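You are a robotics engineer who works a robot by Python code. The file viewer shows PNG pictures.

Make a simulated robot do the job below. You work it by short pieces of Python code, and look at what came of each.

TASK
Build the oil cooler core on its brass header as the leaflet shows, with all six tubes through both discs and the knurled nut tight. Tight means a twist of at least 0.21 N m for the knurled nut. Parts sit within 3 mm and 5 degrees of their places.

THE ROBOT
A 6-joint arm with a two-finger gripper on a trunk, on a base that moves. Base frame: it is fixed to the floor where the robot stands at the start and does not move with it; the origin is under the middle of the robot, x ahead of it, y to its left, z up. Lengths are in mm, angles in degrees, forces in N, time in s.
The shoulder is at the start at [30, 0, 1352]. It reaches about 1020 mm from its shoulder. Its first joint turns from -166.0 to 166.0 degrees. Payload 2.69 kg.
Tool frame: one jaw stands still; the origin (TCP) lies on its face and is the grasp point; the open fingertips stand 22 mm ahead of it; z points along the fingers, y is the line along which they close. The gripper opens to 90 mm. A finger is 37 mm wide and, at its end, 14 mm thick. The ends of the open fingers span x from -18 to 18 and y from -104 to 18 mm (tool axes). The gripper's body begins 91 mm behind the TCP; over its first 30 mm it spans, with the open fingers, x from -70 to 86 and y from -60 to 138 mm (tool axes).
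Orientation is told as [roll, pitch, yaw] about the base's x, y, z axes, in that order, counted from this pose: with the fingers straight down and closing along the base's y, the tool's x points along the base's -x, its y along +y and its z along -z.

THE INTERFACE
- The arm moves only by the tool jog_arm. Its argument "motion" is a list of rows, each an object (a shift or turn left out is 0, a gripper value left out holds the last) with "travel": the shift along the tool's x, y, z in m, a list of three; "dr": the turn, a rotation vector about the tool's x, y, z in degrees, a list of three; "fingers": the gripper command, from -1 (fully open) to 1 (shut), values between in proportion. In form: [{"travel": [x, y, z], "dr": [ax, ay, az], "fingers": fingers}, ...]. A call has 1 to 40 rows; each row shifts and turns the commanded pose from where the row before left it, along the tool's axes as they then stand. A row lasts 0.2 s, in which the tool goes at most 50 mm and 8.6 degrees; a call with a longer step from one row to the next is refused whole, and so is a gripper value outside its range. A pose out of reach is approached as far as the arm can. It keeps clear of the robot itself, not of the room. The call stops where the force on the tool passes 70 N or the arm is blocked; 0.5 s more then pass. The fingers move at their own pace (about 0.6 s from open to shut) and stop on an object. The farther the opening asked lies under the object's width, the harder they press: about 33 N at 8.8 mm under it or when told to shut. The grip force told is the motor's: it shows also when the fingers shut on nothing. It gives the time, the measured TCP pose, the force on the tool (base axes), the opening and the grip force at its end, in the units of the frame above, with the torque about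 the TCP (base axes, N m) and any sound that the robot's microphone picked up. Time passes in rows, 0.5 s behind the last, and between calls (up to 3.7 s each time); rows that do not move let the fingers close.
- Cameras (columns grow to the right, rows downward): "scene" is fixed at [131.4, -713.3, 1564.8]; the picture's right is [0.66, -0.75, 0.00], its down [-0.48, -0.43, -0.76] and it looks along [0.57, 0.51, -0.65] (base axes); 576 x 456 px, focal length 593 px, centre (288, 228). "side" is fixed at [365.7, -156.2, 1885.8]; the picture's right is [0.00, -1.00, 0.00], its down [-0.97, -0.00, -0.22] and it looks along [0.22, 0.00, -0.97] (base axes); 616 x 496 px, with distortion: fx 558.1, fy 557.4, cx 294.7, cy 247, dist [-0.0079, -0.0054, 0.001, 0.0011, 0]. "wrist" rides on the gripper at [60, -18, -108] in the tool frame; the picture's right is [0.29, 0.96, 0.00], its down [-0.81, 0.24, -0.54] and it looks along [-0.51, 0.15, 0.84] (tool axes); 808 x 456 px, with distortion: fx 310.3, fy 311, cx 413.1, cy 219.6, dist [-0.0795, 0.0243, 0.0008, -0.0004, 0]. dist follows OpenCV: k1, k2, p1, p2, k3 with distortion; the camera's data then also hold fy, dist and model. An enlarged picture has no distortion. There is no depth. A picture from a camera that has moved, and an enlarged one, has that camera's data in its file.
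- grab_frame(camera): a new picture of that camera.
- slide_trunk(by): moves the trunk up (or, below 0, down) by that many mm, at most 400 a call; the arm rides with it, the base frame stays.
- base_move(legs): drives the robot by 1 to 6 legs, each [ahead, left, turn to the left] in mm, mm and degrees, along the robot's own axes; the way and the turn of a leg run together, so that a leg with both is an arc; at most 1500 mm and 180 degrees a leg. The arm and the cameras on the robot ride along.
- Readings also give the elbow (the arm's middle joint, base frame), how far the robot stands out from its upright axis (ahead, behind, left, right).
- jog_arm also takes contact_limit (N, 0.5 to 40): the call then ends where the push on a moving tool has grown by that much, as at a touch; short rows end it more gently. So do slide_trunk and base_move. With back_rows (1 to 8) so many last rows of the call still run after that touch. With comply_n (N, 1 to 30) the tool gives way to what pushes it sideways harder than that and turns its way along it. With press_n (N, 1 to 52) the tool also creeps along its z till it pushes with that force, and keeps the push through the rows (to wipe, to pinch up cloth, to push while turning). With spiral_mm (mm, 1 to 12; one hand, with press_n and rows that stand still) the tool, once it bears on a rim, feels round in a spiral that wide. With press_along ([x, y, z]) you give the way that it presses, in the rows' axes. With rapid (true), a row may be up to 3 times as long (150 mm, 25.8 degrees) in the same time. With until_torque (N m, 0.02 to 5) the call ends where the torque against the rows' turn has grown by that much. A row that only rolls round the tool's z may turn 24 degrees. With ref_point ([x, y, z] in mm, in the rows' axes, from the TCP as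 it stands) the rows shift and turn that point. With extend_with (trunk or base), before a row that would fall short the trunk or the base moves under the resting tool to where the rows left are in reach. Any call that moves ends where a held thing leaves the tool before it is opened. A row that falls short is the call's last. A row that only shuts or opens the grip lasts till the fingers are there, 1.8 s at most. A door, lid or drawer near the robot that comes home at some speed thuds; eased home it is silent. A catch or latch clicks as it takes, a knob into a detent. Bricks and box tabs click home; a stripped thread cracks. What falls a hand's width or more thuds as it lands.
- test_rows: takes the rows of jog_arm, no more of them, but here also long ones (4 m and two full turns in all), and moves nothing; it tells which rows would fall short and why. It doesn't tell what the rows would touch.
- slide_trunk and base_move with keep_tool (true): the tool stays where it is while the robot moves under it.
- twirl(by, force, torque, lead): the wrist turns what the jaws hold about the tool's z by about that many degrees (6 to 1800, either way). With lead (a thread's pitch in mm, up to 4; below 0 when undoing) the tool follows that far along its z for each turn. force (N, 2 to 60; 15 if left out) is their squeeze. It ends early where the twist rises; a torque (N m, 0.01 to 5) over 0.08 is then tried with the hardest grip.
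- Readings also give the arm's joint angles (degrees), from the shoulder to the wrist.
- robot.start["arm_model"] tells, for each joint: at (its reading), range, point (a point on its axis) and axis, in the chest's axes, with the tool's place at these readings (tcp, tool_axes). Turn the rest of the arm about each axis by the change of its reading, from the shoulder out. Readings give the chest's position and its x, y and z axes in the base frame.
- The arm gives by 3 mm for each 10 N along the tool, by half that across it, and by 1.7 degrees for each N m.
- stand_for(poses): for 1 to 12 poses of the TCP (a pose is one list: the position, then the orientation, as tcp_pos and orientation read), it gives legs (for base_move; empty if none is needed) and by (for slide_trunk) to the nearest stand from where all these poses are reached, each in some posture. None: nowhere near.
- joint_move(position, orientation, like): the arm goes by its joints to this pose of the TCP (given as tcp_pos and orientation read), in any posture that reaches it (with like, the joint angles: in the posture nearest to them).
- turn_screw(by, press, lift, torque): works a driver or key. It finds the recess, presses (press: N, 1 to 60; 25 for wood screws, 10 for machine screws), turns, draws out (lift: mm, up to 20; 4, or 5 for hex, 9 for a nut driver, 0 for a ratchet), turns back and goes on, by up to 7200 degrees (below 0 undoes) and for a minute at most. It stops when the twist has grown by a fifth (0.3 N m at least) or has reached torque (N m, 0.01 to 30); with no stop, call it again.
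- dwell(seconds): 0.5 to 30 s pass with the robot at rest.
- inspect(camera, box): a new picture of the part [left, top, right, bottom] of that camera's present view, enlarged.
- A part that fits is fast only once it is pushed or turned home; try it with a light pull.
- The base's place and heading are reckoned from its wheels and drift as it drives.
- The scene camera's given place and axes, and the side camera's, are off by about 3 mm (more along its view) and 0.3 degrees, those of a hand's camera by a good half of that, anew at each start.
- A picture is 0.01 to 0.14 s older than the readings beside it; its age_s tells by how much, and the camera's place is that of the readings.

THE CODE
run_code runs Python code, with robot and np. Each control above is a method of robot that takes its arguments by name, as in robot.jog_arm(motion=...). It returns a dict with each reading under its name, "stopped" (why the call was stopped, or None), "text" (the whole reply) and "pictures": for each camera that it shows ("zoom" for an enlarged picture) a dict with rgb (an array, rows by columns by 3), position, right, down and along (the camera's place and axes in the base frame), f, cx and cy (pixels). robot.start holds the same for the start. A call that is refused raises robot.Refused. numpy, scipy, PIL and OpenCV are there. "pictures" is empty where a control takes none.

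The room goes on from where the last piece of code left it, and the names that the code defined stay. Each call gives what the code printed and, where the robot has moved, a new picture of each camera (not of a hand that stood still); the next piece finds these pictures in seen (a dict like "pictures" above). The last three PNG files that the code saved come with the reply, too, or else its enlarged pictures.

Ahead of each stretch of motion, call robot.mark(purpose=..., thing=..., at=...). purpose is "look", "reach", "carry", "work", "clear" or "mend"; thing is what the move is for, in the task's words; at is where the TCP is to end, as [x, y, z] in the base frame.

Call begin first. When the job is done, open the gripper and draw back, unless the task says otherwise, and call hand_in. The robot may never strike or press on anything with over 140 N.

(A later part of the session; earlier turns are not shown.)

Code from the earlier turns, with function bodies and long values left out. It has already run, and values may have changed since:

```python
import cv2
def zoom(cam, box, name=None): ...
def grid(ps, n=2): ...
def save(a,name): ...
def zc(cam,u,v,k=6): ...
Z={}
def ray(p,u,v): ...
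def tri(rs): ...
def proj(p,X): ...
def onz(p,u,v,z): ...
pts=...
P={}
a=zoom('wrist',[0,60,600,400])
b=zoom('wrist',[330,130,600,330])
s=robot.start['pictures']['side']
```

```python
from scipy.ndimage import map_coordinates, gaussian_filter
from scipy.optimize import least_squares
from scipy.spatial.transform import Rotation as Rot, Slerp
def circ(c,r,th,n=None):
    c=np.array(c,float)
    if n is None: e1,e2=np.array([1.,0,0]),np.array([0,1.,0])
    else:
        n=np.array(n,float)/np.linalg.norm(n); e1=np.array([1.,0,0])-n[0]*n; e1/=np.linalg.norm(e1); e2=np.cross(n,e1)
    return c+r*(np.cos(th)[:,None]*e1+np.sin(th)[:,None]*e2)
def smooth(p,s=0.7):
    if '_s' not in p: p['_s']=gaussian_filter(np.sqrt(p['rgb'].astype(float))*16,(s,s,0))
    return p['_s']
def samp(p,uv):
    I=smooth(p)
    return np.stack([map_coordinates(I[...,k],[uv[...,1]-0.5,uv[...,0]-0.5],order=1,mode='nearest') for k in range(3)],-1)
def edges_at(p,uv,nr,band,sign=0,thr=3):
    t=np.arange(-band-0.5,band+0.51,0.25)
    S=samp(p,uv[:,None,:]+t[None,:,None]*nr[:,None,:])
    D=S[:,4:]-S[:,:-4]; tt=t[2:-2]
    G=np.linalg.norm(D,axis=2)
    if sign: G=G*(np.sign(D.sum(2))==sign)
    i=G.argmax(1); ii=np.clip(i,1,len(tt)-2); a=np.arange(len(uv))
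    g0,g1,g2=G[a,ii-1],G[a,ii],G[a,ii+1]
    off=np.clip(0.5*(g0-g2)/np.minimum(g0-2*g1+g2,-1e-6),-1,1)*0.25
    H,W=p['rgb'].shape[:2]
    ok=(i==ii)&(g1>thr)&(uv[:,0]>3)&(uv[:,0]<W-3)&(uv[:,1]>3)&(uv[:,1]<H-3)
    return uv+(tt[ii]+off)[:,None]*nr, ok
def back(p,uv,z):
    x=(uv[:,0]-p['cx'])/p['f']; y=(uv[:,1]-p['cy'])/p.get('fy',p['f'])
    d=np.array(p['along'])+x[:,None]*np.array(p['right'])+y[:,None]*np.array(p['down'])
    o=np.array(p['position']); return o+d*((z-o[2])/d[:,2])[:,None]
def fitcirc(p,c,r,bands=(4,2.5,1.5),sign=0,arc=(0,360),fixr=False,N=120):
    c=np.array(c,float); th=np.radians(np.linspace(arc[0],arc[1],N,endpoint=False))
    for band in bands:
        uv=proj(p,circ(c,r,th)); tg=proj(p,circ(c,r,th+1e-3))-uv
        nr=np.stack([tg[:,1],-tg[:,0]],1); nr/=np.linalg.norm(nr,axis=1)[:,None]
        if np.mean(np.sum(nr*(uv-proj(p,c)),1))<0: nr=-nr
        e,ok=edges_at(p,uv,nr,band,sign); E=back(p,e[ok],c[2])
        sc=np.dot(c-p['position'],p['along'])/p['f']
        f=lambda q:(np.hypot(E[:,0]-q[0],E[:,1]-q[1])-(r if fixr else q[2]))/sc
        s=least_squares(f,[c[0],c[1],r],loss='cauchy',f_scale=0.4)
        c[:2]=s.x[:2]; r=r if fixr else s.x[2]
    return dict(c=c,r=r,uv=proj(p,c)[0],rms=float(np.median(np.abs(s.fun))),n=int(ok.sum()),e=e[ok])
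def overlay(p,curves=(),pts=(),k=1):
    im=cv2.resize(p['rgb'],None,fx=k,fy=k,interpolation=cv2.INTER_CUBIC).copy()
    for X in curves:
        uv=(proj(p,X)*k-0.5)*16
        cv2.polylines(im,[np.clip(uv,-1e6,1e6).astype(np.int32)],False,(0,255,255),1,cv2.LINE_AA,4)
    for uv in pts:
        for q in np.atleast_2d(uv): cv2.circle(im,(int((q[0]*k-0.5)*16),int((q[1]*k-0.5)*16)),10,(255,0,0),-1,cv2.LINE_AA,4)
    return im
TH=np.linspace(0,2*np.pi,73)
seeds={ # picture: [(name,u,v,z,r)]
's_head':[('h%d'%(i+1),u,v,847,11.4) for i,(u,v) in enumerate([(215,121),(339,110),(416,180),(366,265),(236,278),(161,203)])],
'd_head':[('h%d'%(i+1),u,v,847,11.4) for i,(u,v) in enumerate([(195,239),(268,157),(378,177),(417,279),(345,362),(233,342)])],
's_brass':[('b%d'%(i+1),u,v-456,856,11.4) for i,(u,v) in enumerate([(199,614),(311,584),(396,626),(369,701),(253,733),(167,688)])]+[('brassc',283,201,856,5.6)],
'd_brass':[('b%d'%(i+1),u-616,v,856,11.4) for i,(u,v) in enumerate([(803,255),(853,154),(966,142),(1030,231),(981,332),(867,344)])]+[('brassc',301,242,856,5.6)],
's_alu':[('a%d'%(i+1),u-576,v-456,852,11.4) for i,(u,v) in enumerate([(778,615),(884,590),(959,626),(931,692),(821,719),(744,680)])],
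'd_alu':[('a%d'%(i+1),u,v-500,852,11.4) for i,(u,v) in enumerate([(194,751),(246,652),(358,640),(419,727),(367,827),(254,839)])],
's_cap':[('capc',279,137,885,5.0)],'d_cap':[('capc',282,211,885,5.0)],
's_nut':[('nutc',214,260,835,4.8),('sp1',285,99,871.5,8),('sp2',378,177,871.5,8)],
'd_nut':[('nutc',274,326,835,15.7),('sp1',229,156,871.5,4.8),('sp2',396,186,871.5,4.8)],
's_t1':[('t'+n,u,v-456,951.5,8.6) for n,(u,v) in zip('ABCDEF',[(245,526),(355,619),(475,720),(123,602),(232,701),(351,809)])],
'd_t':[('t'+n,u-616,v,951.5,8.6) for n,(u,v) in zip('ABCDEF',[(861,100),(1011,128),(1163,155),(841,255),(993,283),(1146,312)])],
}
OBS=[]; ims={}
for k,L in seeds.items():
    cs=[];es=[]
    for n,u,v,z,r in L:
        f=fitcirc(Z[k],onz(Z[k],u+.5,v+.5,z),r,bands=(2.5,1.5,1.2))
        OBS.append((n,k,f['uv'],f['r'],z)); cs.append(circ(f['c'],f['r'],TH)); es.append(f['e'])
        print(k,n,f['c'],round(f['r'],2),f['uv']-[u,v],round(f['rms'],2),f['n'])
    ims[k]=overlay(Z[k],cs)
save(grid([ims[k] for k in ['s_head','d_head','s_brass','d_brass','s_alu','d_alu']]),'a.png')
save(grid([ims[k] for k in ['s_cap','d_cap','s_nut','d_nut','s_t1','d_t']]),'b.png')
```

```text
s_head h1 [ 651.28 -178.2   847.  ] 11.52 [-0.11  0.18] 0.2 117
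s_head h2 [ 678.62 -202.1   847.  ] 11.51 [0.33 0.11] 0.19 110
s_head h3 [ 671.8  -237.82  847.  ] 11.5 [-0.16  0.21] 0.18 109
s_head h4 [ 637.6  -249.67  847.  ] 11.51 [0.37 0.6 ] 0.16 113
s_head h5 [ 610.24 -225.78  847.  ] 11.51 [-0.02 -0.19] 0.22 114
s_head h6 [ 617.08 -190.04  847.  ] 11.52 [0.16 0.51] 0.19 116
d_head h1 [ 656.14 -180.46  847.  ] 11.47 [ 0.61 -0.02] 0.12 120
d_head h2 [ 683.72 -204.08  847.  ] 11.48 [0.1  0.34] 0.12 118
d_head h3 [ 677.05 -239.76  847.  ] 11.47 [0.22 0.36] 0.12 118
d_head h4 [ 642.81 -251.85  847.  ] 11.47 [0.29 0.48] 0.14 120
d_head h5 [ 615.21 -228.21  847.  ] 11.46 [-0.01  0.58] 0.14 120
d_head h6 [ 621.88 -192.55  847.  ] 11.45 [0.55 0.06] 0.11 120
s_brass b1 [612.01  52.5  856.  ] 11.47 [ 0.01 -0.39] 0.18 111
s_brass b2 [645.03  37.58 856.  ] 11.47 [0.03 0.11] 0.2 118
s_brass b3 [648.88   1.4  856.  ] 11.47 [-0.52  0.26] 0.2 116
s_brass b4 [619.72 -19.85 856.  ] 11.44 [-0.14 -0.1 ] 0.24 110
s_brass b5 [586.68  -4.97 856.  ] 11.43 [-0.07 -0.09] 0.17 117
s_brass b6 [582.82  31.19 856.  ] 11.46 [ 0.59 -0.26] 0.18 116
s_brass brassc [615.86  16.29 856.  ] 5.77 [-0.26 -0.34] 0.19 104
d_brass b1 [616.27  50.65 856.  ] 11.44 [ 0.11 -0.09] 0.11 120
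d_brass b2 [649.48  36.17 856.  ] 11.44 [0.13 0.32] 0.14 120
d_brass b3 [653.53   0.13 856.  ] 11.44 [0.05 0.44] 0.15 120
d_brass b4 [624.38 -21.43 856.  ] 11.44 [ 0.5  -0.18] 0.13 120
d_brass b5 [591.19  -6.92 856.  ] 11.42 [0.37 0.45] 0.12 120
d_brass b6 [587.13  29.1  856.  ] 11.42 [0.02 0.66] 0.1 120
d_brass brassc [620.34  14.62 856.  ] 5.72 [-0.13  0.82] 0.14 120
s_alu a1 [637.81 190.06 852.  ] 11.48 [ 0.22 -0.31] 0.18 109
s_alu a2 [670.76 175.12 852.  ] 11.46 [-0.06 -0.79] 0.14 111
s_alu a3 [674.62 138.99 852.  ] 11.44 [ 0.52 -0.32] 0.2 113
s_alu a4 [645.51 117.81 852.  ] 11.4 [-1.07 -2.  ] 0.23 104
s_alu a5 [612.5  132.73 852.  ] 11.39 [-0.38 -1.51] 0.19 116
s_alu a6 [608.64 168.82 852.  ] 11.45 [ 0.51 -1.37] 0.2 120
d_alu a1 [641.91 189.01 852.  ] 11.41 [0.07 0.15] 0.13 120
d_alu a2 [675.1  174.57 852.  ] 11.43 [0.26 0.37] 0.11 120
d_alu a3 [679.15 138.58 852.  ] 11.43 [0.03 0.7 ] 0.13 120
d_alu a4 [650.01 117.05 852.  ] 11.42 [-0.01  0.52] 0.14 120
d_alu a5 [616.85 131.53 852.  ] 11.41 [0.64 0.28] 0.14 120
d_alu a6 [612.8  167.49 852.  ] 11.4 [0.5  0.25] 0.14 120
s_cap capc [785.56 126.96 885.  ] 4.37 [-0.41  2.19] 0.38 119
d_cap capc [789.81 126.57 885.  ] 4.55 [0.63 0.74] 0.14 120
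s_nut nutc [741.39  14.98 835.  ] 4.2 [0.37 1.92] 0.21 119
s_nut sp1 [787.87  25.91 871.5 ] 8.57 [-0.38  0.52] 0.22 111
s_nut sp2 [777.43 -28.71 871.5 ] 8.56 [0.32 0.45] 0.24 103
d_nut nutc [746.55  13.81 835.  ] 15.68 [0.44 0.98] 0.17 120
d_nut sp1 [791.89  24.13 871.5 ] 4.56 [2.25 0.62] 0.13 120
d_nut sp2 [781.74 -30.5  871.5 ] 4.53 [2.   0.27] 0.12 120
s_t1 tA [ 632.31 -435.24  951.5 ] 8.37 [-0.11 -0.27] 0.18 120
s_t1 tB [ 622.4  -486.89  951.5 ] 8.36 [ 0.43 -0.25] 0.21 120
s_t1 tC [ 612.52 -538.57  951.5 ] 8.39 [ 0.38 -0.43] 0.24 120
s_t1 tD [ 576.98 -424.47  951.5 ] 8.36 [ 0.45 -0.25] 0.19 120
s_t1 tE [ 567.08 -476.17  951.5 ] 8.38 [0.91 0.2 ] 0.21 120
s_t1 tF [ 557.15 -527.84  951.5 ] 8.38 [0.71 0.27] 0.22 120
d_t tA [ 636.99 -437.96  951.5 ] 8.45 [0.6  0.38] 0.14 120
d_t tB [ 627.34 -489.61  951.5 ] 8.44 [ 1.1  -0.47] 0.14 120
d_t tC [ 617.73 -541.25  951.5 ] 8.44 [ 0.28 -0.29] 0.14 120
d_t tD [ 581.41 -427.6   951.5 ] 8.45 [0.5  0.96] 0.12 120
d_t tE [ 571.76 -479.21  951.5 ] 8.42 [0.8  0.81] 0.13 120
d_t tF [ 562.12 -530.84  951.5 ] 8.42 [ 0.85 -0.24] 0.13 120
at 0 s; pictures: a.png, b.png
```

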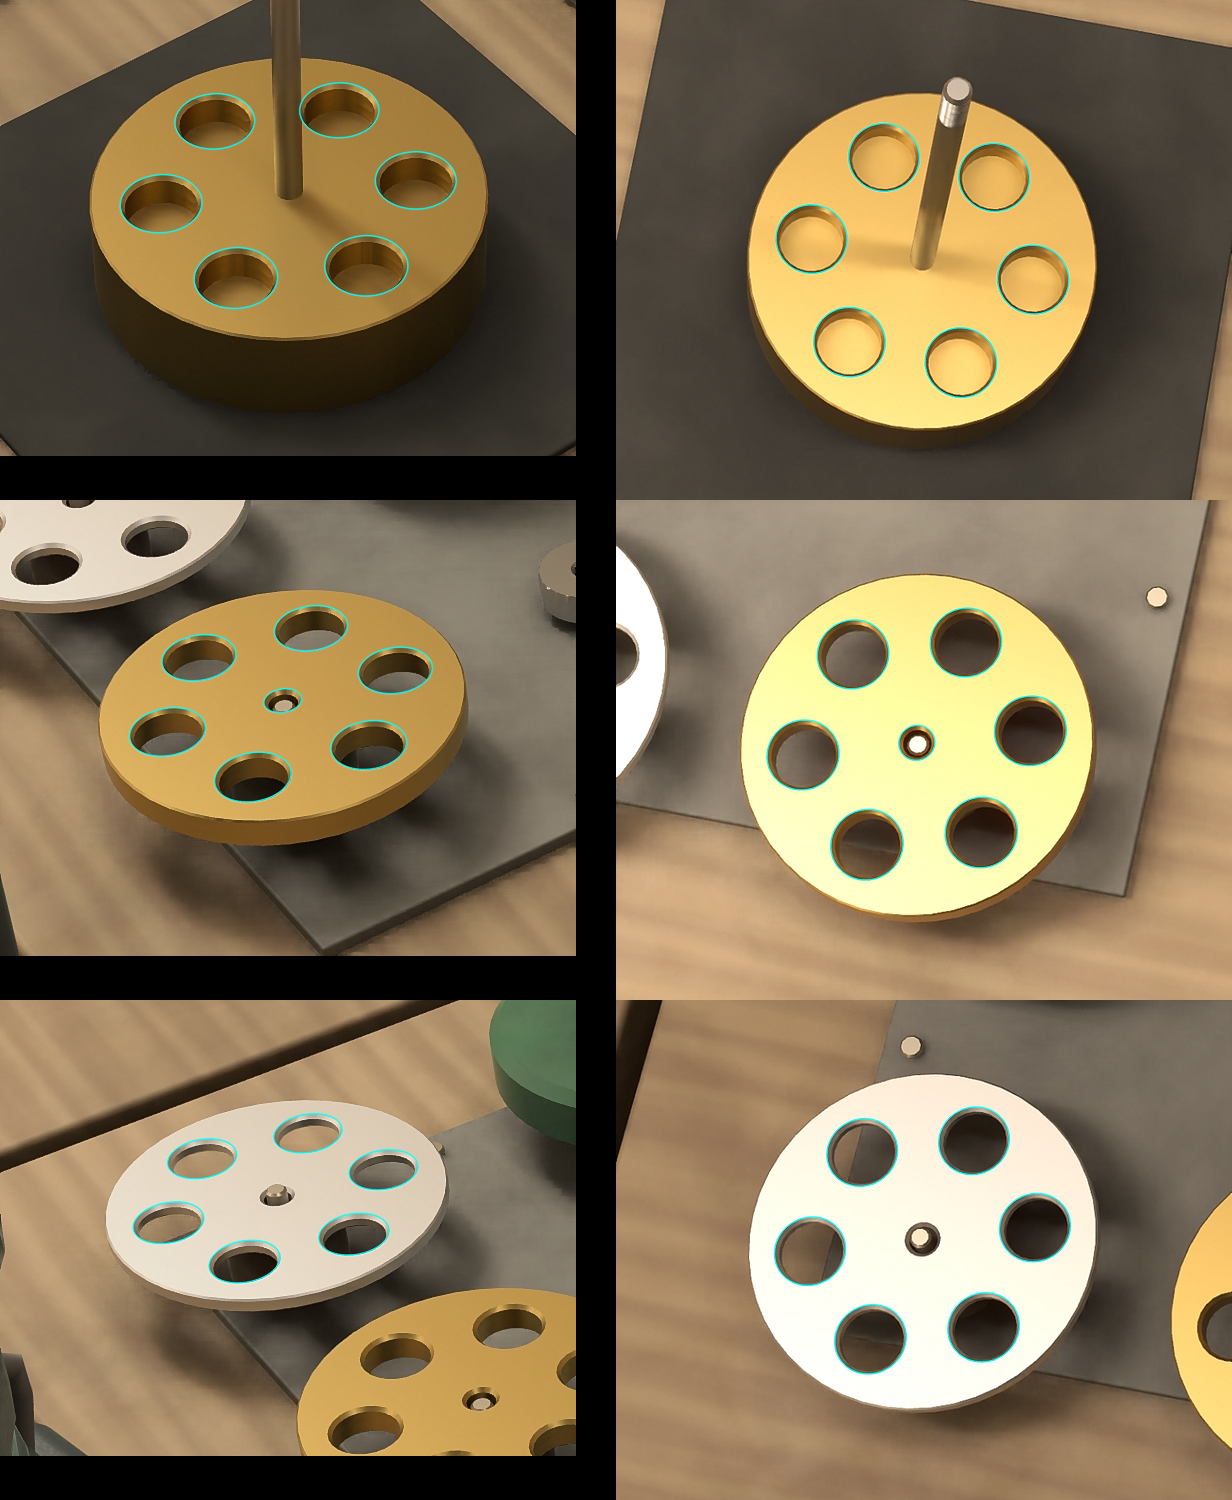

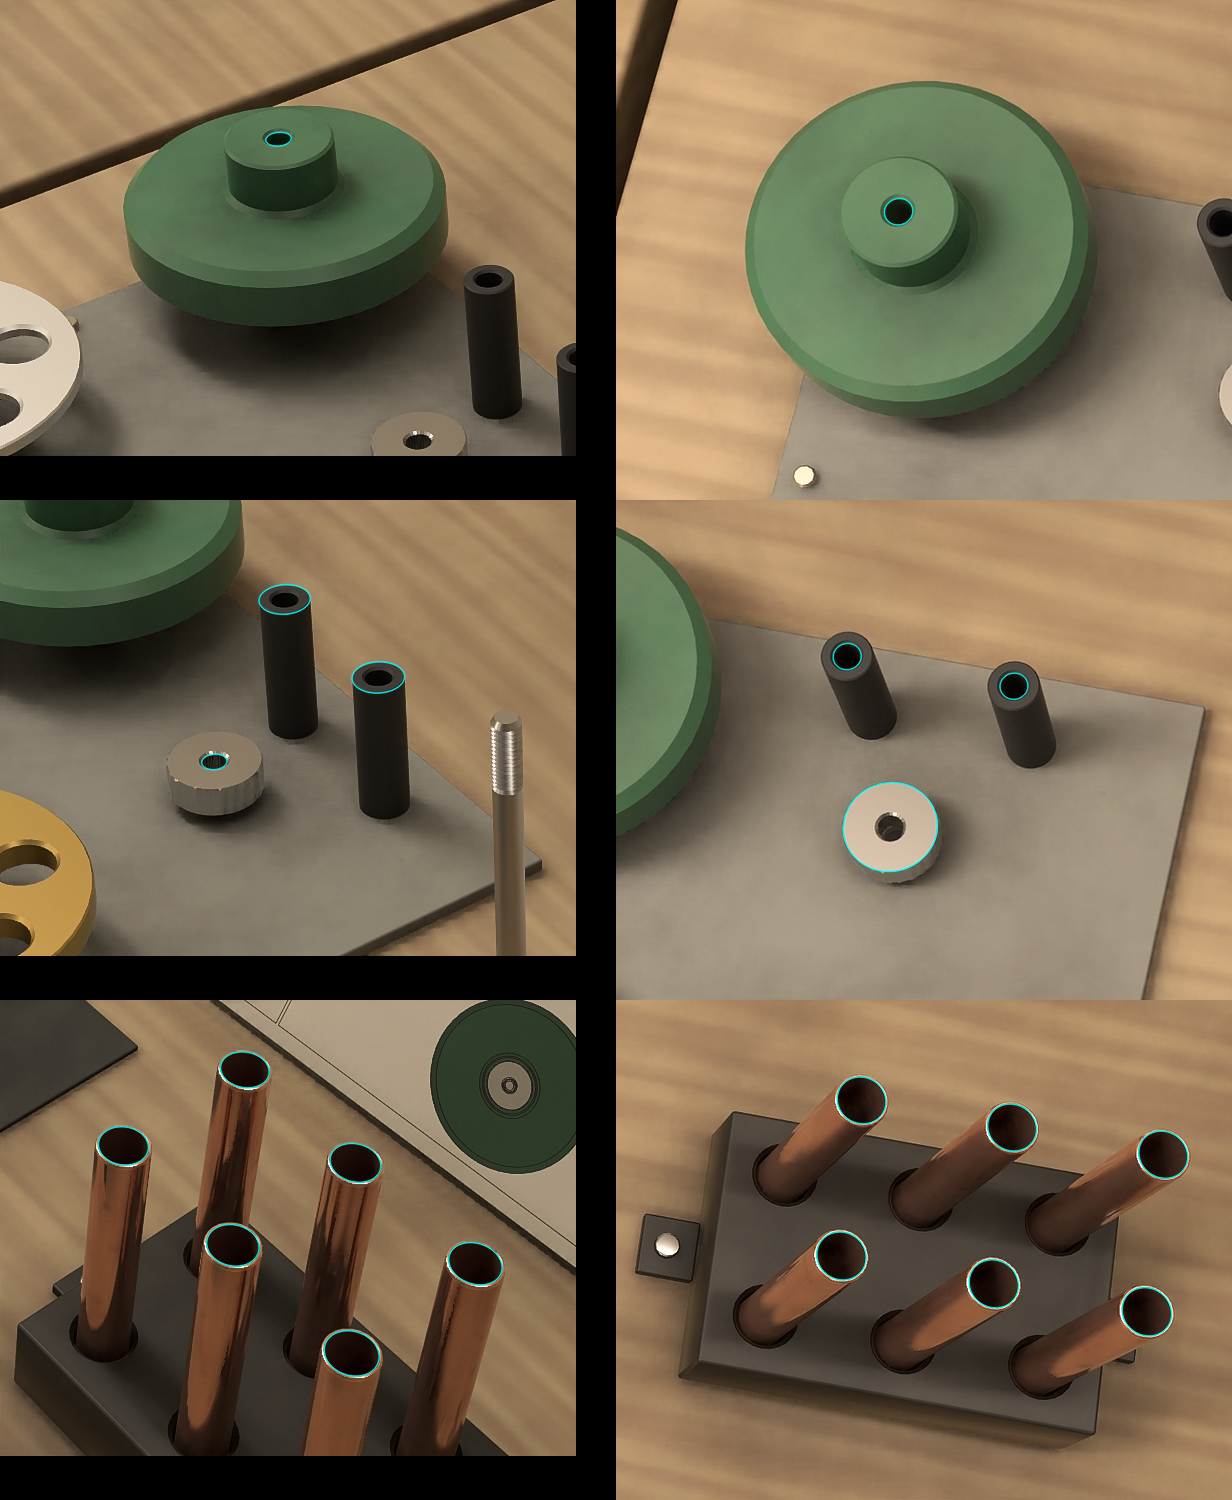

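```python
Z['w0_t']=zc('wrist',305,305,5); Z['w0_d']=zc('wrist',578,340,6)
print({k:v for k,v in Z['w0_t'].items() if k!='rgb'})
cs=[circ(P['t'+n],8.4,TH) for n in 'ABCDEF']
def mid(n): return tri([ray(Z[k],*uv) for nn,k,uv,_,_ in OBS if nn==n])[0]
for n in set(o[0] for o in OBS): P[n]=mid(n)
cs2=[circ(P[a+str(i)],11.45,TH) for a in 'ab' for i in range(1,7)]
save(grid([overlay(Z['w0_t'],cs),overlay(Z['w0_d'],cs2)],1),'a.png')
def crop(p,u,v,h=40,k=6):
    return cv2.resize(p['rgb'][v-h:v+h,u-h:u+h],None,fx=k,fy=k,interpolation=cv2.INTER_CUBIC)
save(grid([crop(Z['s_rod'],314,120),crop(Z['d_head'],341,92),crop(Z['s_nut'],384,310),crop(Z['s_nut'],214,310)]),'b.png')
```

```text
{'position': array([ 179.3, -428.3, 1274.1]), 'right': array([-0.29,  0.96,  0.  ]), 'down': array([0.81, 0.24, 0.54]), 'along': array([ 0.51,  0.16, -0.84]), 'f': 1476.8, 'cx': 935.8, 'cy': -187.3, 'age_s': 0.05}
at 0 s; pictures: a.png, b.png
```

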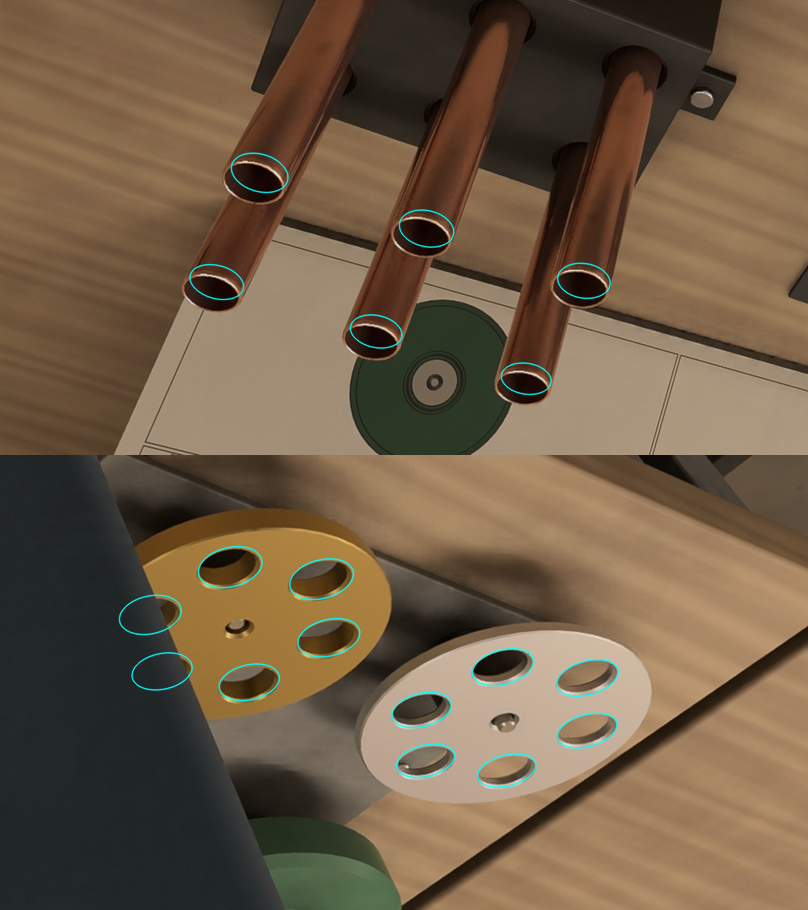

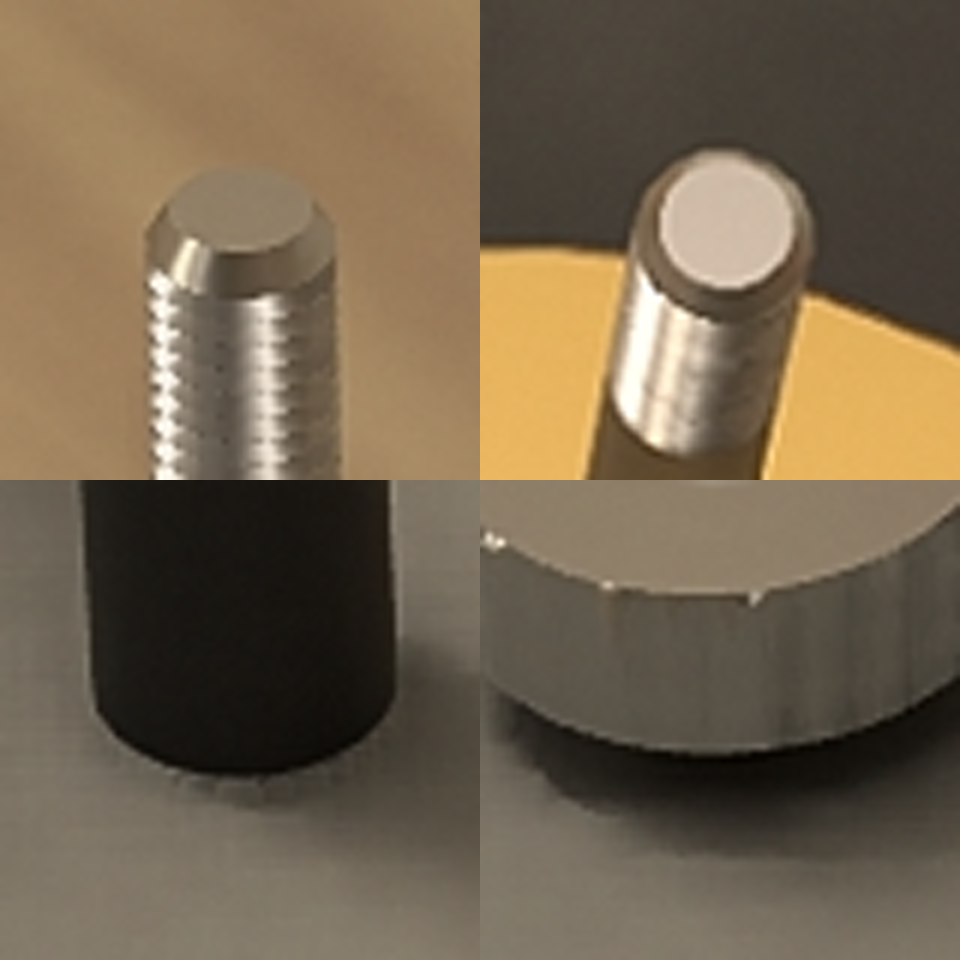

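```python
OB=[(n,k,uv,0.25) for n,k,uv,_,_ in OBS if not(n in('nutc','capc') )]
OB+=[(n,k,uv,0.5) for n,k,uv,_,_ in OBS if n=='capc']
OB.append(('nutc','d_nut',[o[2] for o in OBS if o[0]=='nutc' and o[1]=='d_nut'][0],0.3))
f=fitcirc(Z['s_nut'],onz(Z['s_nut'],214.4,260,835),15.7,bands=(2.5,1.5)); print(f['r'],f['uv'],f['n']); OB.append(('nutc','s_nut',f['uv'],0.4))
OB.append(('rodtop','s_rod',np.array([274+240/6,80+210/6]),0.3)); OB.append(('rodtop','d_head',np.array([301+(727-480)/6,52+225/6]),0.3))
for n,(u,v) in zip('FEDCBA',[(255,183),(422,237),(580,289),(212,291),(371,340),(523,387)]):
    f=fitcirc(Z['w0_t'],onz(Z['w0_t'],u,v,951.5),8.4,bands=(3,2,1.5)); OB.append(('t'+n,'w0_t',f['uv'],0.5)); print(n,f['r'],f['uv'],f['rms'])
for n in ['a%d'%i for i in range(1,7)]+['b1','b2','b5','b6']:
    f=fitcirc(Z['w0_d'],P[n],11.45,bands=(2.5,1.5,1.2),fixr=True); OB.append((n,'w0_d',f['uv'],0.7)); print(n,f['uv']-proj(Z['w0_d'],P[n])[0],f['rms'])
def camtype(k): return {'s':'scene','d':'side','w':'wrist'}[k[0]]
def corr(p,d):
    A=np.stack([p['right'],p['down'],p['along']],1); U,_,Vt=np.linalg.svd(A); A=U@Vt
    q=dict(p); q['position']=np.array(p['position'])+A@d[:3]
    B=A@Rot.from_rotvec(np.radians(d[3:6])).as_matrix()
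    q['right'],q['down'],q['along']=B.T; return q
class Par:
    def __init__(s): s.n={}; s.x=[]; s.sig=[]
    def add(s,name,v,sig=None):
        v=np.atleast_1d(np.array(v,float)); s.n[name]=slice(len(s.x),len(s.x)+len(v)); s.x+=list(v)
        s.sig+=list(np.broadcast_to(1e6 if sig is None else sig,v.shape))
    def d(s,x): return {k:np.array(x)[v] for k,v in s.n.items()}
def points(D):
    Q={}
    for a,n in (('h','head'),('a','alu'),('b','brass')):
        x,y,z,ph=D[n]
        for i in range(6):
            t=np.radians(ph-60*i); Q[a+str(i+1)]=np.array([x+D['Rp'][0]*np.cos(t),y+D['Rp'][0]*np.sin(t),z])
        Q[n+'c']=np.array([x,y,z])
    Q['rodtop']=np.array([*D['head'][:2],D['rodz'][0]])
    for n in 'ABCDEF': Q['t'+n]=np.array([*D['t'+n],D['tz'][0]])
    for n in '12': Q['sp'+n]=np.array([*D['sp'+n],D['spz'][0]])
    Q['nutc']=D['nutc']; Q['capc']=D['capc']
    return Q
def basepar():
    pr=Par()
    pr.add('scene',np.zeros(6),[2,2,4,.2,.2,.2]); pr.add('side',np.zeros(6),[2,2,4,.2,.2,.2]); pr.add('wrist',np.zeros(6),[1.2,1.2,2,.12,.12,.12])
    pr.add('head',[647,-214.7,847,79.4]); pr.add('alu',[644,153.6,852,96.3]); pr.add('brass',[618,15.5,856,96.3]); pr.add('Rp',36.3); pr.add('rodz',1023)
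    for n in 'ABCDEF': pr.add('t'+n,P['t'+n][:2])
    for n in '12': pr.add('sp'+n,P['sp'+n][:2])
    pr.add('tz',951.5); pr.add('spz',871.5); pr.add('nutc',P['nutc']); pr.add('capc',P['capc'])
    return pr
pr=basepar()
def res(x):
    D=pr.d(x); Q=points(D); C={k:corr(Z[k],D[camtype(k)]) for k in set(o[1] for o in OB)}
    return np.concatenate([(proj(C[k],Q[n])[0]-uv)/s for n,k,uv,s in OB]+[(x-np.array(pr.x))/np.array(pr.sig)])
s=least_squares(res,pr.x,loss='soft_l1',f_scale=2); D=pr.d(s.x); Q=points(D)
sd=pr.d(np.sqrt(np.diag(np.linalg.inv(s.jac.T@s.jac))))
for k in D: print(k,D[k],sd[k])
r=s.fun[:2*len(OB)].reshape(-1,2); print('rms',np.sqrt((r**2).mean()))
for o,e in zip(OB,r):
    if np.abs(e).max()>2: print(o[0],o[1],e)
```

```text
15.658682576976993 [214.25 260.07] 115
F 8.37369296678564 [253.42 182.97] 0.24264440448317118
E 8.36831623317607 [421.11 237.45] 0.2680886389959777
D 8.358584072313427 [579.72 289.01] 0.25429230318912666
C 8.376722051171543 [211.45 293.62] 0.24539132851462225
B 8.33295326914584 [371.08 342.1 ] 0.3078150095043223
A 8.349789149172148 [522.53 388.31] 0.2744933011336935
a1 [-0.37  0.95] 0.2238679768800847
a2 [-0.04  1.86] 0.18358400372078665
a3 [-0.07  2.35] 0.21307484529586646
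a4 [-0.65  2.04] 0.24698096727794394
a5 [-1.18  1.35] 0.2647720801293361
a6 [-1.05  0.67] 0.18707228323962882
b1 [-1.23  2.12] 0.18818446228960925
b2 [ 0.6  -1.84] 0.21427710538565653
b5 [-1.76  2.48] 0.1815192456530066
b6 [-1.79  1.89] 0.17317610072747955
scene [ 1.22  0.37  1.78  0.16  0.06 -0.37] [1.31 1.19 2.08 0.04 0.07 0.06]
side [ 0.12  0.18 -0.43 -0.11  0.01  0.02] [1.45 1.46 2.45 0.03 0.03 0.09]
wrist [ 0.39 -0.01 -0.61  0.03 -0.05  0.04] [0.98 1.05 1.58 0.08 0.06 0.08]
head [ 646.22 -216.32  850.75   79.41] [2.   1.44 2.65 0.1 ]
alu [643.7  152.4  852.74  96.4 ] [2.17 2.58 2.69 0.1 ]
brass [617.75  13.95 857.85  96.41] [2.   2.08 2.65 0.1 ]
Rp [36.17] [0.15]
rodz [1026.12] [2.09]
tA [ 633.46 -436.88] [1.93 1.23]
tB [ 623.83 -488.24] [1.91 1.26]
tC [ 614.24 -539.61] [1.88 1.33]
tD [ 578.17 -426.56] [1.76 1.18]
tE [ 568.56 -477.91] [1.73 1.21]
tF [ 558.94 -529.25] [1.71 1.27]
sp1 [788.    22.92] [2.57 2.21]
sp2 [777.86 -31.45] [2.51 2.03]
tz [956.26] [2.29]
spz [875.47] [2.61]
nutc [742.94  12.77 838.65] [2.41 2.15 2.74]
capc [786.77 125.44 887.1 ] [2.62 2.57 2.61]
rms 0.6047978491709448
b2 w0_d [-1.81  6.61]
at 0 s; pictures: none, as the robot has not moved
```

```python
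OB=[o for o in OB if not(o[0]=='b2' and o[1]=='w0_d')]
AM=robot.start['arm_model']
R0=np.diag([-1.,1,-1])
def ori2R(o): return Rot.from_euler('xyz',o,degrees=True).as_matrix()@R0
def R2ori(R): return Rot.from_matrix(R@R0.T).as_euler('xyz',degrees=True)
def Rz(a): return Rot.from_euler('z',a,degrees=True).as_matrix()
def Ry(a): return Rot.from_euler('y',a,degrees=True).as_matrix()
def Rx(a): return Rot.from_euler('x',a,degrees=True).as_matrix()
def Rdown(yaw,tilt=0): return Rz(yaw)@Ry(-tilt)@R0
def Rside(az): return Rz(az)@np.array([[0,0,1.],[1,0,0],[0,1,0]])
JI=[0,1,3,4,5,6]
def fk(q,chest):
    R=np.eye(3); t=np.zeros(3); pts=[]
    for j,qq in zip(JI,q):
        a=np.array(AM['axis'][j]); p=np.array(AM['point'][j]); pts.append(R@p+t+chest)
        Rj=Rot.from_rotvec(a/np.linalg.norm(a)*np.radians(qq-AM['at'][j])).as_matrix()
        t=t+R@(p-Rj@p); R=R@Rj
    return R@np.array(AM['tcp'])+t+chest, R@np.array(AM['tool_axes']).T, pts
LO=np.array([AM['range'][j][0] for j in JI]); HI=np.array([AM['range'][j][1] for j in JI])
def ik(p,R,chest,q0):
    def f(q):
        a,B,_=fk(q,chest); return np.r_[a-p,200*Rot.from_matrix(B@R.T).as_rotvec()]
    s=least_squares(f,q0); return s.x,np.linalg.norm(s.fun)
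def keyposes(azA=-10,azB=-10):
    K={}
    K['sp2']=(Q['sp2']+[0,8,-12],Rdown(-10,40)); K['sp1']=(Q['sp1']+[0,8,-12],Rdown(-10,40))
    K['sp_hi']=(Q['rodtop']+[0,8,55],Rdown(-10,40)); K['sp_lo']=(Q['headc']+[0,8,40],Rdown(-10,40))
    for n,az in(('aluc',azA),('brassc',azB)):
        K[n]=(Q[n]-Rz(az)@[56,0,0],Rside(az)); K[n+'pre']=(Q[n]-Rz(az)@[95,0,0],Rside(az))
        K[n+'hi']=(Q['rodtop']-Rz(az-17)@[56,0,-25],Rside(az-17)); K[n+'back']=(Q['headc']-Rz(az-17)@[95,0,-58],Rside(az-17))
    K['tC']=(Q['tC']+[0,9,5],Rdown(-10)); K['tChi']=(Q['tC']+[0,9,150],Rdown(-10)); K['tput']=(Q['headc']+[36,0,270],Rdown(-10))
    K['cap']=(Q['capc']+[0,18,5],Rdown(0)); K['nut']=(Q['nutc']+[0,16,10],Rdown(0))
    return K
for chest in ([3,-2,1150],[33,-92,1150],[33,-92,1080]):
    print('chest',chest)
    for n,(p,R) in keyposes().items():
        best=None
        for q0 in ([0,50,80,0,40,0],[0,70,110,0,-80,-90],[0,70,110,0,-80,90]):
            q,e=ik(p,R,np.array(chest),q0); q=(q+180)%360-180
            sc=e+abs(q[3])/100
            if best is None or sc<best[0]: best=(sc,q,e)
        print('  %-10s'%n,np.round(best[1]),round(best[2],1),'margin',round(min((best[1]-LO).min(),(HI-best[1]).min())))
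```

```text
chest [3, -2, 1150]
  sp2        [ -0.  57.  91.  43.  -9. -35.] 0.0 margin 56
  sp1        [ -5.  58.  88.  65. -11. -53.] 0.0 margin 59
  sp_hi      [ 21.  25. 110.  55.   9. -63.] 0.0 margin 37
  sp_lo      [ 21.  46. 111. -24. -18.  14.] 0.0 margin 36
  aluc       [-32.  73. 115.  43. -96.  96.] 0.0 margin 19
  alucpre    [-36.  74. 119.  47. -99. 100.] 0.0 margin 16
  aluchi     [ 13.  43. 134.  14. -87.  89.] 0.0 margin 13
  alucback   [  12.   66.  129.   16. -105.   94.] 0.0 margin 10
  brassc     [ -12.   74.  127.   24. -109.   98.] 0.0 margin 6
  brasscpre  [ -15.   76.  131.   28. -114.  103.] 0.0 margin 1
  brasschi   [ 13.  43. 134.  14. -87.  89.] 0.0 margin 13
  brasscback [  12.   66.  129.   16. -105.   94.] 0.0 margin 10
  tC         [ 42.  81.  12.   0.  87. -32.] 4.3 margin 10
  tChi       [ 42.  71.  12.   0.  94. -32.] 18.6 margin 10
  tput       [18. 45. 59.  0. 76. -8.] 0.0 margin 39
  cap        [-11.  75.  34.   0.  71.  11.] 0.0 margin 32
  nut        [-2. 67. 60.  0. 54.  2.] 0.0 margin 51
chest [33, -92, 1150]
  sp2        [ -9.  55.  96.  55. -15. -39.] 0.0 margin 51
  sp1        [-14.  57.  91.  72. -16. -53.] 0.0 margin 56
  sp_hi      [ 12.  19. 120.  61.   2. -62.] 0.0 margin 27
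  sp_lo      [ 12.  43. 121.  -3. -24.   2.] 0.0 margin 26
  aluc       [-45.  73. 111.  55. -92.  93.] 0.0 margin 23
  alucpre    [-50.  73. 114.  60. -93.  96.] 0.0 margin 22
  aluchi     [ -1.  42. 141.  28. -92.  91.] 0.0 margin 6
  alucback   [  -5.   67.  134.   34. -108.  102.] 0.0 margin 7
  brassc     [ -30.   74.  126.   42. -105.  104.] 0.0 margin 10
  brasscpre  [ -35.   76.  130.   48. -107.  109.] 0.0 margin 8
  brasschi   [ -1.  42. 141.  28. -92.  91.] 0.0 margin 6
  brasscback [  -5.   67.  134.   34. -108.  102.] 0.0 margin 7
  tC         [ 39.  57.  62.   0.  62. -29.] 0.0 margin 53
  tChi       [ 39.  50.  53.   0.  78. -29.] 0.0 margin 37
  tput       [12. 36. 75.  0. 69. -2.] 0.0 margin 46
  cap        [-18.  73.  39.   0.  68.  18.] 0.0 margin 37
  nut        [-10.  63.  67.   0.  50.  10.] 0.0 margin 55
chest [33, -92, 1080]
  sp2        [ -9.  47.  97.  77. -12. -61.] 0.0 margin 50
  sp1        [-14.  49.  93.  93. -15. -73.] 0.0 margin 54
  sp_hi      [ 12.  13. 116.   7.  11.  -9.] 0.0 margin 31
  sp_lo      [ 12.  33. 123.  -5. -16.   3.] 0.0 margin 24
  aluc       [-45.  63. 118.  55. -90.  91.] 0.0 margin 25
  alucpre    [-50.  63. 121.  60. -92.  94.] 0.0 margin 23
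  aluchi     [ -1.  29. 143.  28. -83.  86.] 0.0 margin 4
  alucback   [  -5.   55.  141.   33. -104.   99.] 0.0 margin 6
  brassc     [ -30.   63.  134.   41. -103.  101.] 0.0 margin 12
  brasscpre  [ -35.   64.  138.   47. -105.  106.] 0.0 margin 9
  brasschi   [ -1.  29. 143.  28. -83.  86.] 0.0 margin 4
  brasscback [  -5.   55.  141.   33. -104.   99.] 0.0 margin 6
  tC         [ 39.  52.  59.   0.  69. -29.] 0.0 margin 46
  tChi       [ 39.  49.  43.   0.  88. -29.] 0.0 margin 27
  tput       [12. 34. 68.  0. 78. -2.] 0.0 margin 37
  cap        [-18.  68.  38.   0.  74.  18.] 0.0 margin 36
  nut        [-10.  57.  68.   0.  55.  10.] 0.0 margin 60
at 0 s; pictures: none, as the robot has not moved
```

```python
import time
def keyposes(azA=-10,azB=-10,ys=-10,yp=-10,tl=42):
    K={}
    K['sp2']=(Q['sp2']+[0,8,-12],Rdown(ys,tl),-1); K['sp1hi']=(Q['sp1']+[0,8,100],Rdown(ys,tl),-1)
    K['sp_hi']=(Q['rodtop']+[0,8,55],Rdown(yp,tl),-1); K['sp_lo']=(Q['headc']+[0,8,40],Rdown(yp,tl),-1)
    for n,az in(('aluc',azA),('brassc',azB)):
        K[n+'pre']=(Q[n]-Rz(az)@[90,0,0],Rside(az),-1)
    K['hi']=(Q['rodtop']-Rz(az-17)@[56,0,-25],Rside(az-17),-1); K['back']=(Q['headc']-Rz(azA-17)@[90,0,-58],Rside(azA-17),-1); K['back2']=(Q['headc']-Rz(az-17)@[90,0,-120],Rside(az-17),-1)
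    K['tChi']=(Q['tC']+[0,9,150],Rdown(-10),1)
    K['cap']=(Q['capc']+[0,18,5],Rdown(0),1); K['nut']=(Q['nutc']+[0,16,10],Rdown(0),1)
    return K
def norm_q(q,sg):
    q=q.copy()
    if np.sign(q[4])!=sg: q[3]+=180;q[4]*=-1;q[5]+=180
    return (q+180)%360-180
t0=time.time()
for chest,kw in (([3,-2,1352],dict(azA=-15,azB=-18)),([3,-92,1352],dict(azA=-12,azB=-15)),([3,-92,1280],dict(azA=-12,azB=-15)),([20,-92,1300],dict(azA=-12,azB=-15)),([10,-62,1150],dict(azA=-12,azB=-15))):
    print('chest',chest)
    for n,(p,R,sg) in keyposes(**kw).items():
        q,e=ik(p,R,np.array(chest),[0,50,80,0,40,0] if sg>0 else [0,70,110,0,-60,50]); q=norm_q(q,sg)
        print('  %-10s'%n,np.round(q),round(e,1),'margin',round(min((q-LO).min(),(HI-q).min())))
print(time.time()-t0)
```

```text
chest [3, -2, 1352]
  sp2        [ -0.  82.  75.  21. -20. -12.] 0.0 margin 36
  sp1hi      [ -6.  69.  83.  39. -16. -26.] 0.0 margin 49
  sp_hi      [ 22.  48. 112. -21. -23.  11.] 0.0 margin 35
  sp_lo      [ 22.  73.  99. -14. -34.   3.] 0.0 margin 45
  alucpre    [-39. 102.  85.  54. -94.  96.] 0.0 margin 16
  brasscpre  [ -23.  103.   97.   43. -105.  103.] 0.0 margin 10
  hi         [  7.  74. 116.  28. -98.  95.] 0.0 margin 17
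  back       [   7.   95.  101.   26. -104.   97.] 0.0 margin 11
  back2      [   5.   86.  109.   31. -103.   98.] 0.0 margin 12
  tChi       [ 42.  85.  12.   0.  83. -32.] 3.3 margin 10
  cap        [-11. 101.  12.   0.  65.  11.] 11.0 margin 10
  nut        [-2. 92. 40.  0. 49.  2.] 0.0 margin 26
chest [3, -92, 1352]
  sp2        [ -9.  83.  73.  39. -20. -22.] 0.0 margin 35
  sp1hi      [-14.  70.  80.  61. -18. -41.] 0.0 margin 48
  sp_hi      [ 11.  46. 117.  -2. -25.   1.] 0.0 margin 30
  sp_lo      [ 11.  72. 103.  -1. -37.   0.] 0.0 margin 44
  alucpre    [-47. 102.  78.  59. -90.  90.] 0.0 margin 16
  brasscpre  [ -35.  102.   93.   51. -100.  102.] 0.0 margin 15
  hi         [ -5.  74. 117.  37. -99.  97.] 0.0 margin 16
  back       [  -6.   95.  102.   36. -104.  100.] 0.0 margin 11
  back2      [  -8.   86.  110.   41. -102.  101.] 0.0 margin 13
  tChi       [ 37.  65.  54.   0.  61. -27.] 0.0 margin 52
  cap        [-17. 101.  12.   0.  62.  17.] 24.9 margin 10
  nut        [-9. 94. 34.  0. 52.  9.] 0.0 margin 24
chest [3, -92, 1280]
  sp2        [ -9.  73.  81.  41. -19. -25.] 0.0 margin 45
  sp1hi      [-14.  61.  84.  72. -16. -53.] 0.0 margin 57
  sp_hi      [ 11.  37. 118.  -3. -17.   2.] 0.0 margin 29
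  sp_lo      [ 11.  63. 110.  -2. -34.   0.] 0.0 margin 37
  alucpre    [-47.  92.  91.  59. -91.  92.] 0.0 margin 24
  brasscpre  [ -35.   92.  106.   51. -101.  104.] 0.0 margin 14
  hi         [ -5.  63. 125.  37. -96.  95.] 0.0 margin 19
  back       [  -6.   85.  113.   36. -105.  101.] 0.0 margin 10
  back2      [  -8.   76.  120.   41. -102.  100.] 0.0 margin 13
  tChi       [ 37.  60.  53.   0.  68. -27.] 0.0 margin 47
  cap        [-17.  95.  12.   0.  70.  17.] 13.7 margin 10
  nut        [-9. 83. 47.  0. 51.  9.] 0.0 margin 35
chest [20, -92, 1300]
  sp2        [ -9.  75.  83.  36. -22. -19.] 0.0 margin 43
  sp1hi      [-14.  62.  87.  62. -18. -42.] 0.0 margin 56
  sp_hi      [ 12.  38. 121.  -3. -21.   2.] 0.0 margin 26
  sp_lo      [ 12.  65. 111.  -2. -38.   0.] 0.0 margin 36
  alucpre    [-49.  95.  90.  61. -92.  94.] 0.0 margin 23
  brasscpre  [ -37.   95.  104.   53. -102.  105.] 0.0 margin 13
  hi         [ -5.  67. 125.  37. -99.  97.] 0.0 margin 16
  back       [  -6.   88.  112.   37. -107.  102.] 0.0 margin 8
  back2      [  -8.   79.  120.   42. -104.  102.] 0.0 margin 11
  tChi       [ 38.  59.  58.   0.  63. -28.] 0.0 margin 52
  cap        [-18.  97.  12.   0.  70.  17.] 5.9 margin 10
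  nut        [-10.  82.  52.   0.  46.  10.] 0.0 margin 36
chest [10, -62, 1150]
  sp2        [ -6.  57.  93.  48. -15. -34.] 0.0 margin 54
  sp1hi      [-11.  47.  91. 101. -14. -85.] 0.0 margin 56
  sp_hi      [ 15.  22. 116. -86.  -3.  82.] 0.0 margin 31
  sp_lo      [ 15.  45. 117.  -9. -24.   4.] 0.0 margin 30
  alucpre    [-45.  73. 113.  57. -93.  95.] 0.0 margin 22
  brasscpre  [ -31.   74.  126.   48. -104.  105.] 0.0 margin 11
  hi         [  0.  43. 135.  32. -88.  89.] 0.0 margin 12
  back       [  -0.   66.  130.   30. -104.   98.] 0.0 margin 11
  back2      [ -3.  56. 134.  35. -98.  96.] 0.0 margin 13
  tChi       [ 39.  59.  34.   0.  87. -29.] 0.0 margin 28
  cap        [-15.  78.  28.   0.  74.  15.] 0.0 margin 26
  nut        [-7. 66. 61.  0. 53.  7.] 0.0 margin 52
0.5062849521636963
at 0 s; pictures: none, as the robot has not moved
```

```python
S={'r':robot.start,'g':-1.0}
LOG=[]
def pose(r=None):
    r=r or S['r']; return np.array(r['tcp_pos'],float), ori2R(r['orientation'])
def q6(r=None): return np.array((r or S['r'])['joint angles'])[JI]
def rep(r,full=False):
    S['r']=r; LOG.append({k:v for k,v in r.items() if k!='pictures'})
    if full: print(r['text'])
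    else: print('t',r['clock'],'tcp',r['tcp_pos'],'ori',r['orientation'],'F',r['ft_force'],'T',r['torque'],'w',r['gripper_width'],'g',r['grasp_force'],'stop',r['stopped'],{k:v for k,v in r.items() if k not in robot.start})
    return r
def gw(w): return float(np.clip(1-w/45.,-1,1))
def torows(poses,gs,p0=None,Rs=None):
    p,R=pose() if p0 is None else (p0,Rs); rows=[]
    for (pn,Rn),g in zip(poses,gs):
        row={'travel':[float(x) for x in R.T@(pn-p)/1000],'dr':[float(x) for x in np.degrees(Rot.from_matrix(R.T@Rn).as_rotvec())]}
        if g is not None: row['fingers']=float(g)
        rows.append(row); p,R=pn,Rn
    return rows
def path(wps,R1=None,v=250,w=35,blend=40,rot=(0,1),acc=500,nmin=2):
    """flowing path through corner points wps; the turn runs over the share rot of the way"""
    p0,Rs=pose(); R1=Rs if R1 is None else R1
    W=[p0]+[np.array(x,float) for x in wps]; pts=[W[0]]
    bl=np.broadcast_to(blend,(max(len(W)-2,1),))
    for i in range(1,len(W)-1):
        a,b=W[i-1]-W[i],W[i+1]-W[i]; la,lb=np.linalg.norm(a),np.linalg.norm(b)
        A=W[i]+a/la*min(bl[i-1],la*(1 if i==1 else .5)); B=W[i]+b/lb*min(bl[i-1],lb*(1 if i==len(W)-2 else .5))
        for t in np.linspace(0,1,15): pts.append((1-t)**2*A+2*t*(1-t)*W[i]+t*t*B)
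    pts.append(W[-1]); pts=np.array(pts); s=np.r_[0,np.cumsum(np.linalg.norm(np.diff(pts,axis=0),axis=1)+1e-9)]; L=s[-1]
    rv=Rot.from_matrix(R1@Rs.T).as_rotvec()
    n=max(nmin,int(np.ceil(max(L/v*1.3,2*np.sqrt(L/acc))/0.2)))
    while True:
        t=(np.arange(n)+.5)/n; vel=np.minimum(1,np.minimum(t,1-t)/0.3); u=np.cumsum(vel)/vel.sum()
        k=np.clip((u-rot[0])/(rot[1]-rot[0]),0,1)
        if np.diff(np.r_[0,k]).max()*np.degrees(np.linalg.norm(rv))<=min(8.4,w*.2) and np.diff(np.r_[0,u]).max()*L<=min(49,v*.2): break
        n+=1
    return [(np.array([np.interp(x*L,s,pts[:,j]) for j in range(3)]),Rot.from_rotvec(rv*kk).as_matrix()@Rs) for x,kk in zip(u,k)]
def go(wps,R1=None,width=None,gat=0.0,kw={},test=False,**k):
    ps=path(wps,R1,**k); n=len(ps)
    gs=[gw(width) if (width is not None and i>=gat*n) else None for i in range(n)]
    rows=torows(ps,gs)
    if test: print(n,robot.test_rows(motion=rows)['text']); return ps
    return rep(robot.jog_arm(motion=rows,**kw))
def mark(pu,th,at): robot.mark(purpose=pu,thing=th,at=[round(float(x),1) for x in at])
def jplan(p,R,sg):
    ch=np.array(S['r']['chest position'])
    q,e=ik(p,R,ch,[0,50,80,0,40,0] if sg>0 else [0,70,110,0,-60,50]); q=norm_q(q,sg); return q,ch
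def like(q): return [float(x) for x in np.insert(q,2,0)]
Rg=Rdown(0,42); p1=np.array([625,-20,1045.])
q,ch=jplan(p1,Rg,-1); print(q,R2ori(Rg))
for t in np.linspace(0,1,11):
    a,B,_=fk(q6()*(1-t)+q*t,ch); tips=[a+B@[x,y,22] for x in(-18,18) for y in (-104,-45,18)]
    print(round(t,1),a,'tip-rod',round(min(np.linalg.norm(x-Q['rodtop']) for x in tips)))
```

```text
[  2.73  49.7  120.89  -3.58 -32.52   1.06] [  0. -42.   0.]
0.0 [ 237.74 -406.67 1168.91] tip-rod 444
0.1 [ 289.04 -398.76 1150.85] tip-rod 390
0.2 [ 340.56 -383.54 1134.02] tip-rod 335
0.3 [ 391.17 -360.84 1118.46] tip-rod 277
0.4 [ 439.7  -330.7  1104.16] tip-rod 217
0.5 [ 484.97 -293.35 1091.14] tip-rod 158
0.6 [ 525.82 -249.2  1079.4 ] tip-rod 103
0.7 [ 561.18 -198.9  1068.92] tip-rod 73
0.8 [ 590.04 -143.25 1059.71] tip-rod 51
0.9 [ 611.54  -83.24 1051.74] tip-rod 40
1.0 [ 625.  -20. 1045.] tip-rod 94
at 0 s; pictures: none, as the robot has not moved
```

```python
p1=np.array([600,-22,1085.]); q,ch=jplan(p1,Rg,-1)
pre=Q['sp2']+[0,8.6+6,0]-Rg[:,2]*55
mark('reach','first spacer',Q['sp2']+[0,8.6,0])
r=rep(robot.joint_move(position=list(p1),orientation=[float(x) for x in R2ori(Rg)],like=like(q)),True)
if r['stopped'] is None:
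    r=go([pre],Rg,width=32); print(pre); print(r['text'])
```

```text
clock: 3.5
tcp_pos: [600.6, -21.9, 1084.9]
orientation: [-0.2, -42.0, 0.1]
ft_force: [-0.1, -0.1, 0.0]
torque: [0.02, 0.01, 0.01]
gripper_width: 89.9
grasp_force: 0.1
joint angles: [3.0, 42.3, 0.0, 127.4, -3.5, -31.9, 0.7]
elbow: [333.1, -14.3, 1626.0]
trunk travel left (down, up): [-421.0, 119.0]
robot x, y, heading: [1.2, 1.2, -0.1]
stands out: [626.0, 270.0, 270.0, 270.0]
chest position: [4.2, -0.9, 1351.4]
chest axes: [[1.0, 0.0001, -0.003], [-0.0001, 1.0, 0.0001], [0.003, -0.0001, 1.0]]
t 5.3 tcp [741.7, -16.3, 916.1] ori [0.3, -42.1, -0.1] F [1.0, 0.1, 0.3] T [-0.04, 0.05, -0.03] w 32.2 g 0.1 stop None {"joints allow a turn about the tool's z of": [170.0, -170.0]}
[741.06 -16.85 916.34]
clock: 5.3
tcp_pos: [741.7, -16.3, 916.1]
orientation: [0.3, -42.1, -0.1]
ft_force: [1.0, 0.1, 0.3]
torque: [-0.04, 0.05, -0.03]
gripper_width: 32.2
grasp_force: 0.1
joint angles: [1.8, 71.7, 0.0, 90.9, -3.3, -24.9, 1.8]
elbow: [429.3, -14.7, 1442.4]
joints allow a turn about the tool's z of: [170.0, -170.0]
trunk travel left (down, up): [-421.0, 119.0]
robot x, y, heading: [1.2, 1.2, -0.1]
stands out: [767.0, 270.0, 270.0, 270.0]
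chest position: [5.2, 0.1, 1350.6]
chest axes: [[1.0, 0.0, -0.004], [0.0, 1.0, 0.0001], [0.004, -0.0001, 1.0]]
at 5 s; pictures: scene, wrist, side
```

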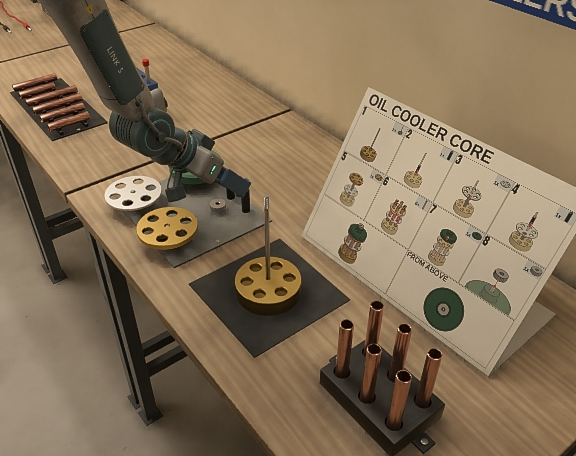

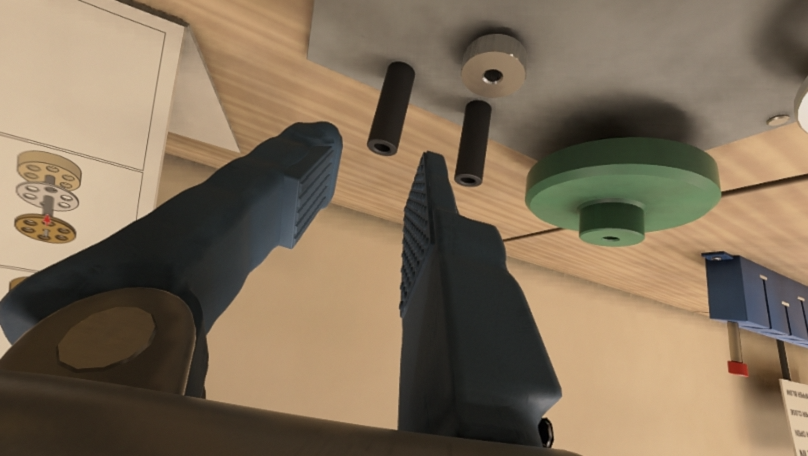

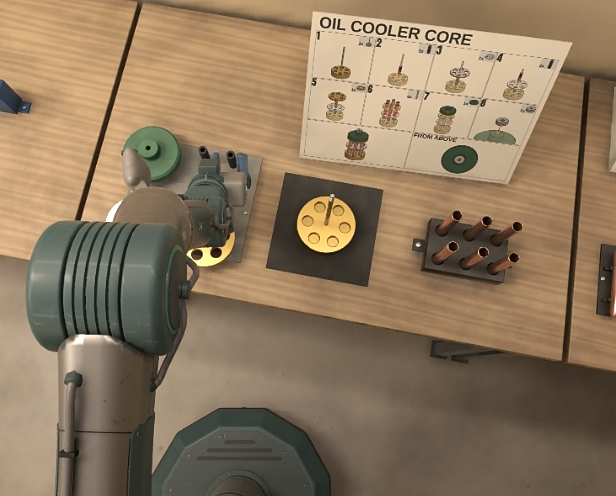

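```python
TP={'w0':pose(robot.start)}
def snap(name,cam,u,v,k=6):
    Z[name]=zc(cam,u,v,k); Z[name]['tool']=pose(); return Z[name]
for k in ('w0_t','w0_d'): Z[k]['tool']=pose(robot.start)
snap('s1_g','scene',222,182); snap('d1_g','side',215,180); snap('w1_a','wrist',450,110,2.8); snap('w1_c','wrist',620,195,3.5); snap('w1_f','wrist',370,215,2.2); snap('s1_w','scene',185,160,3)
save(grid([cv2.resize(Z[k]['rgb'],None,fx=1.5,fy=1.5,interpolation=cv2.INTER_CUBIC) for k in ('s1_g','d1_g','s1_w')]),'a.png')
save(grid([Z[k]['rgb'] for k in ('w1_a','w1_c','w1_f')]),'b.png')
for pic,(p,R) in ((robot.start['pictures']['wrist'],pose(robot.start)),(Z['w1_a'],pose()),(seen['wrist'],pose())):
    print(R.T@(pic['position']-p), np.round(R.T@np.stack([pic['right'],pic['down'],pic['along']],1),4).T.tolist())
```

```text
[  60.09  -17.93 -107.16] [[0.2897, 0.9571, 0.0026], [-0.8074, 0.246, -0.5364], [-0.514, 0.1533, 0.844]]
[  60.79  -18.63 -110.42] [[0.2877, 0.9577, 0.0018], [-0.8097, 0.2442, -0.5337], [-0.5115, 0.1521, 0.8457]]
[  60.79  -18.63 -110.42] [[0.2877, 0.9577, 0.0018], [-0.8097, 0.2442, -0.5337], [-0.5115, 0.1521, 0.8457]]
at 5 s; pictures: a.png, b.png
```

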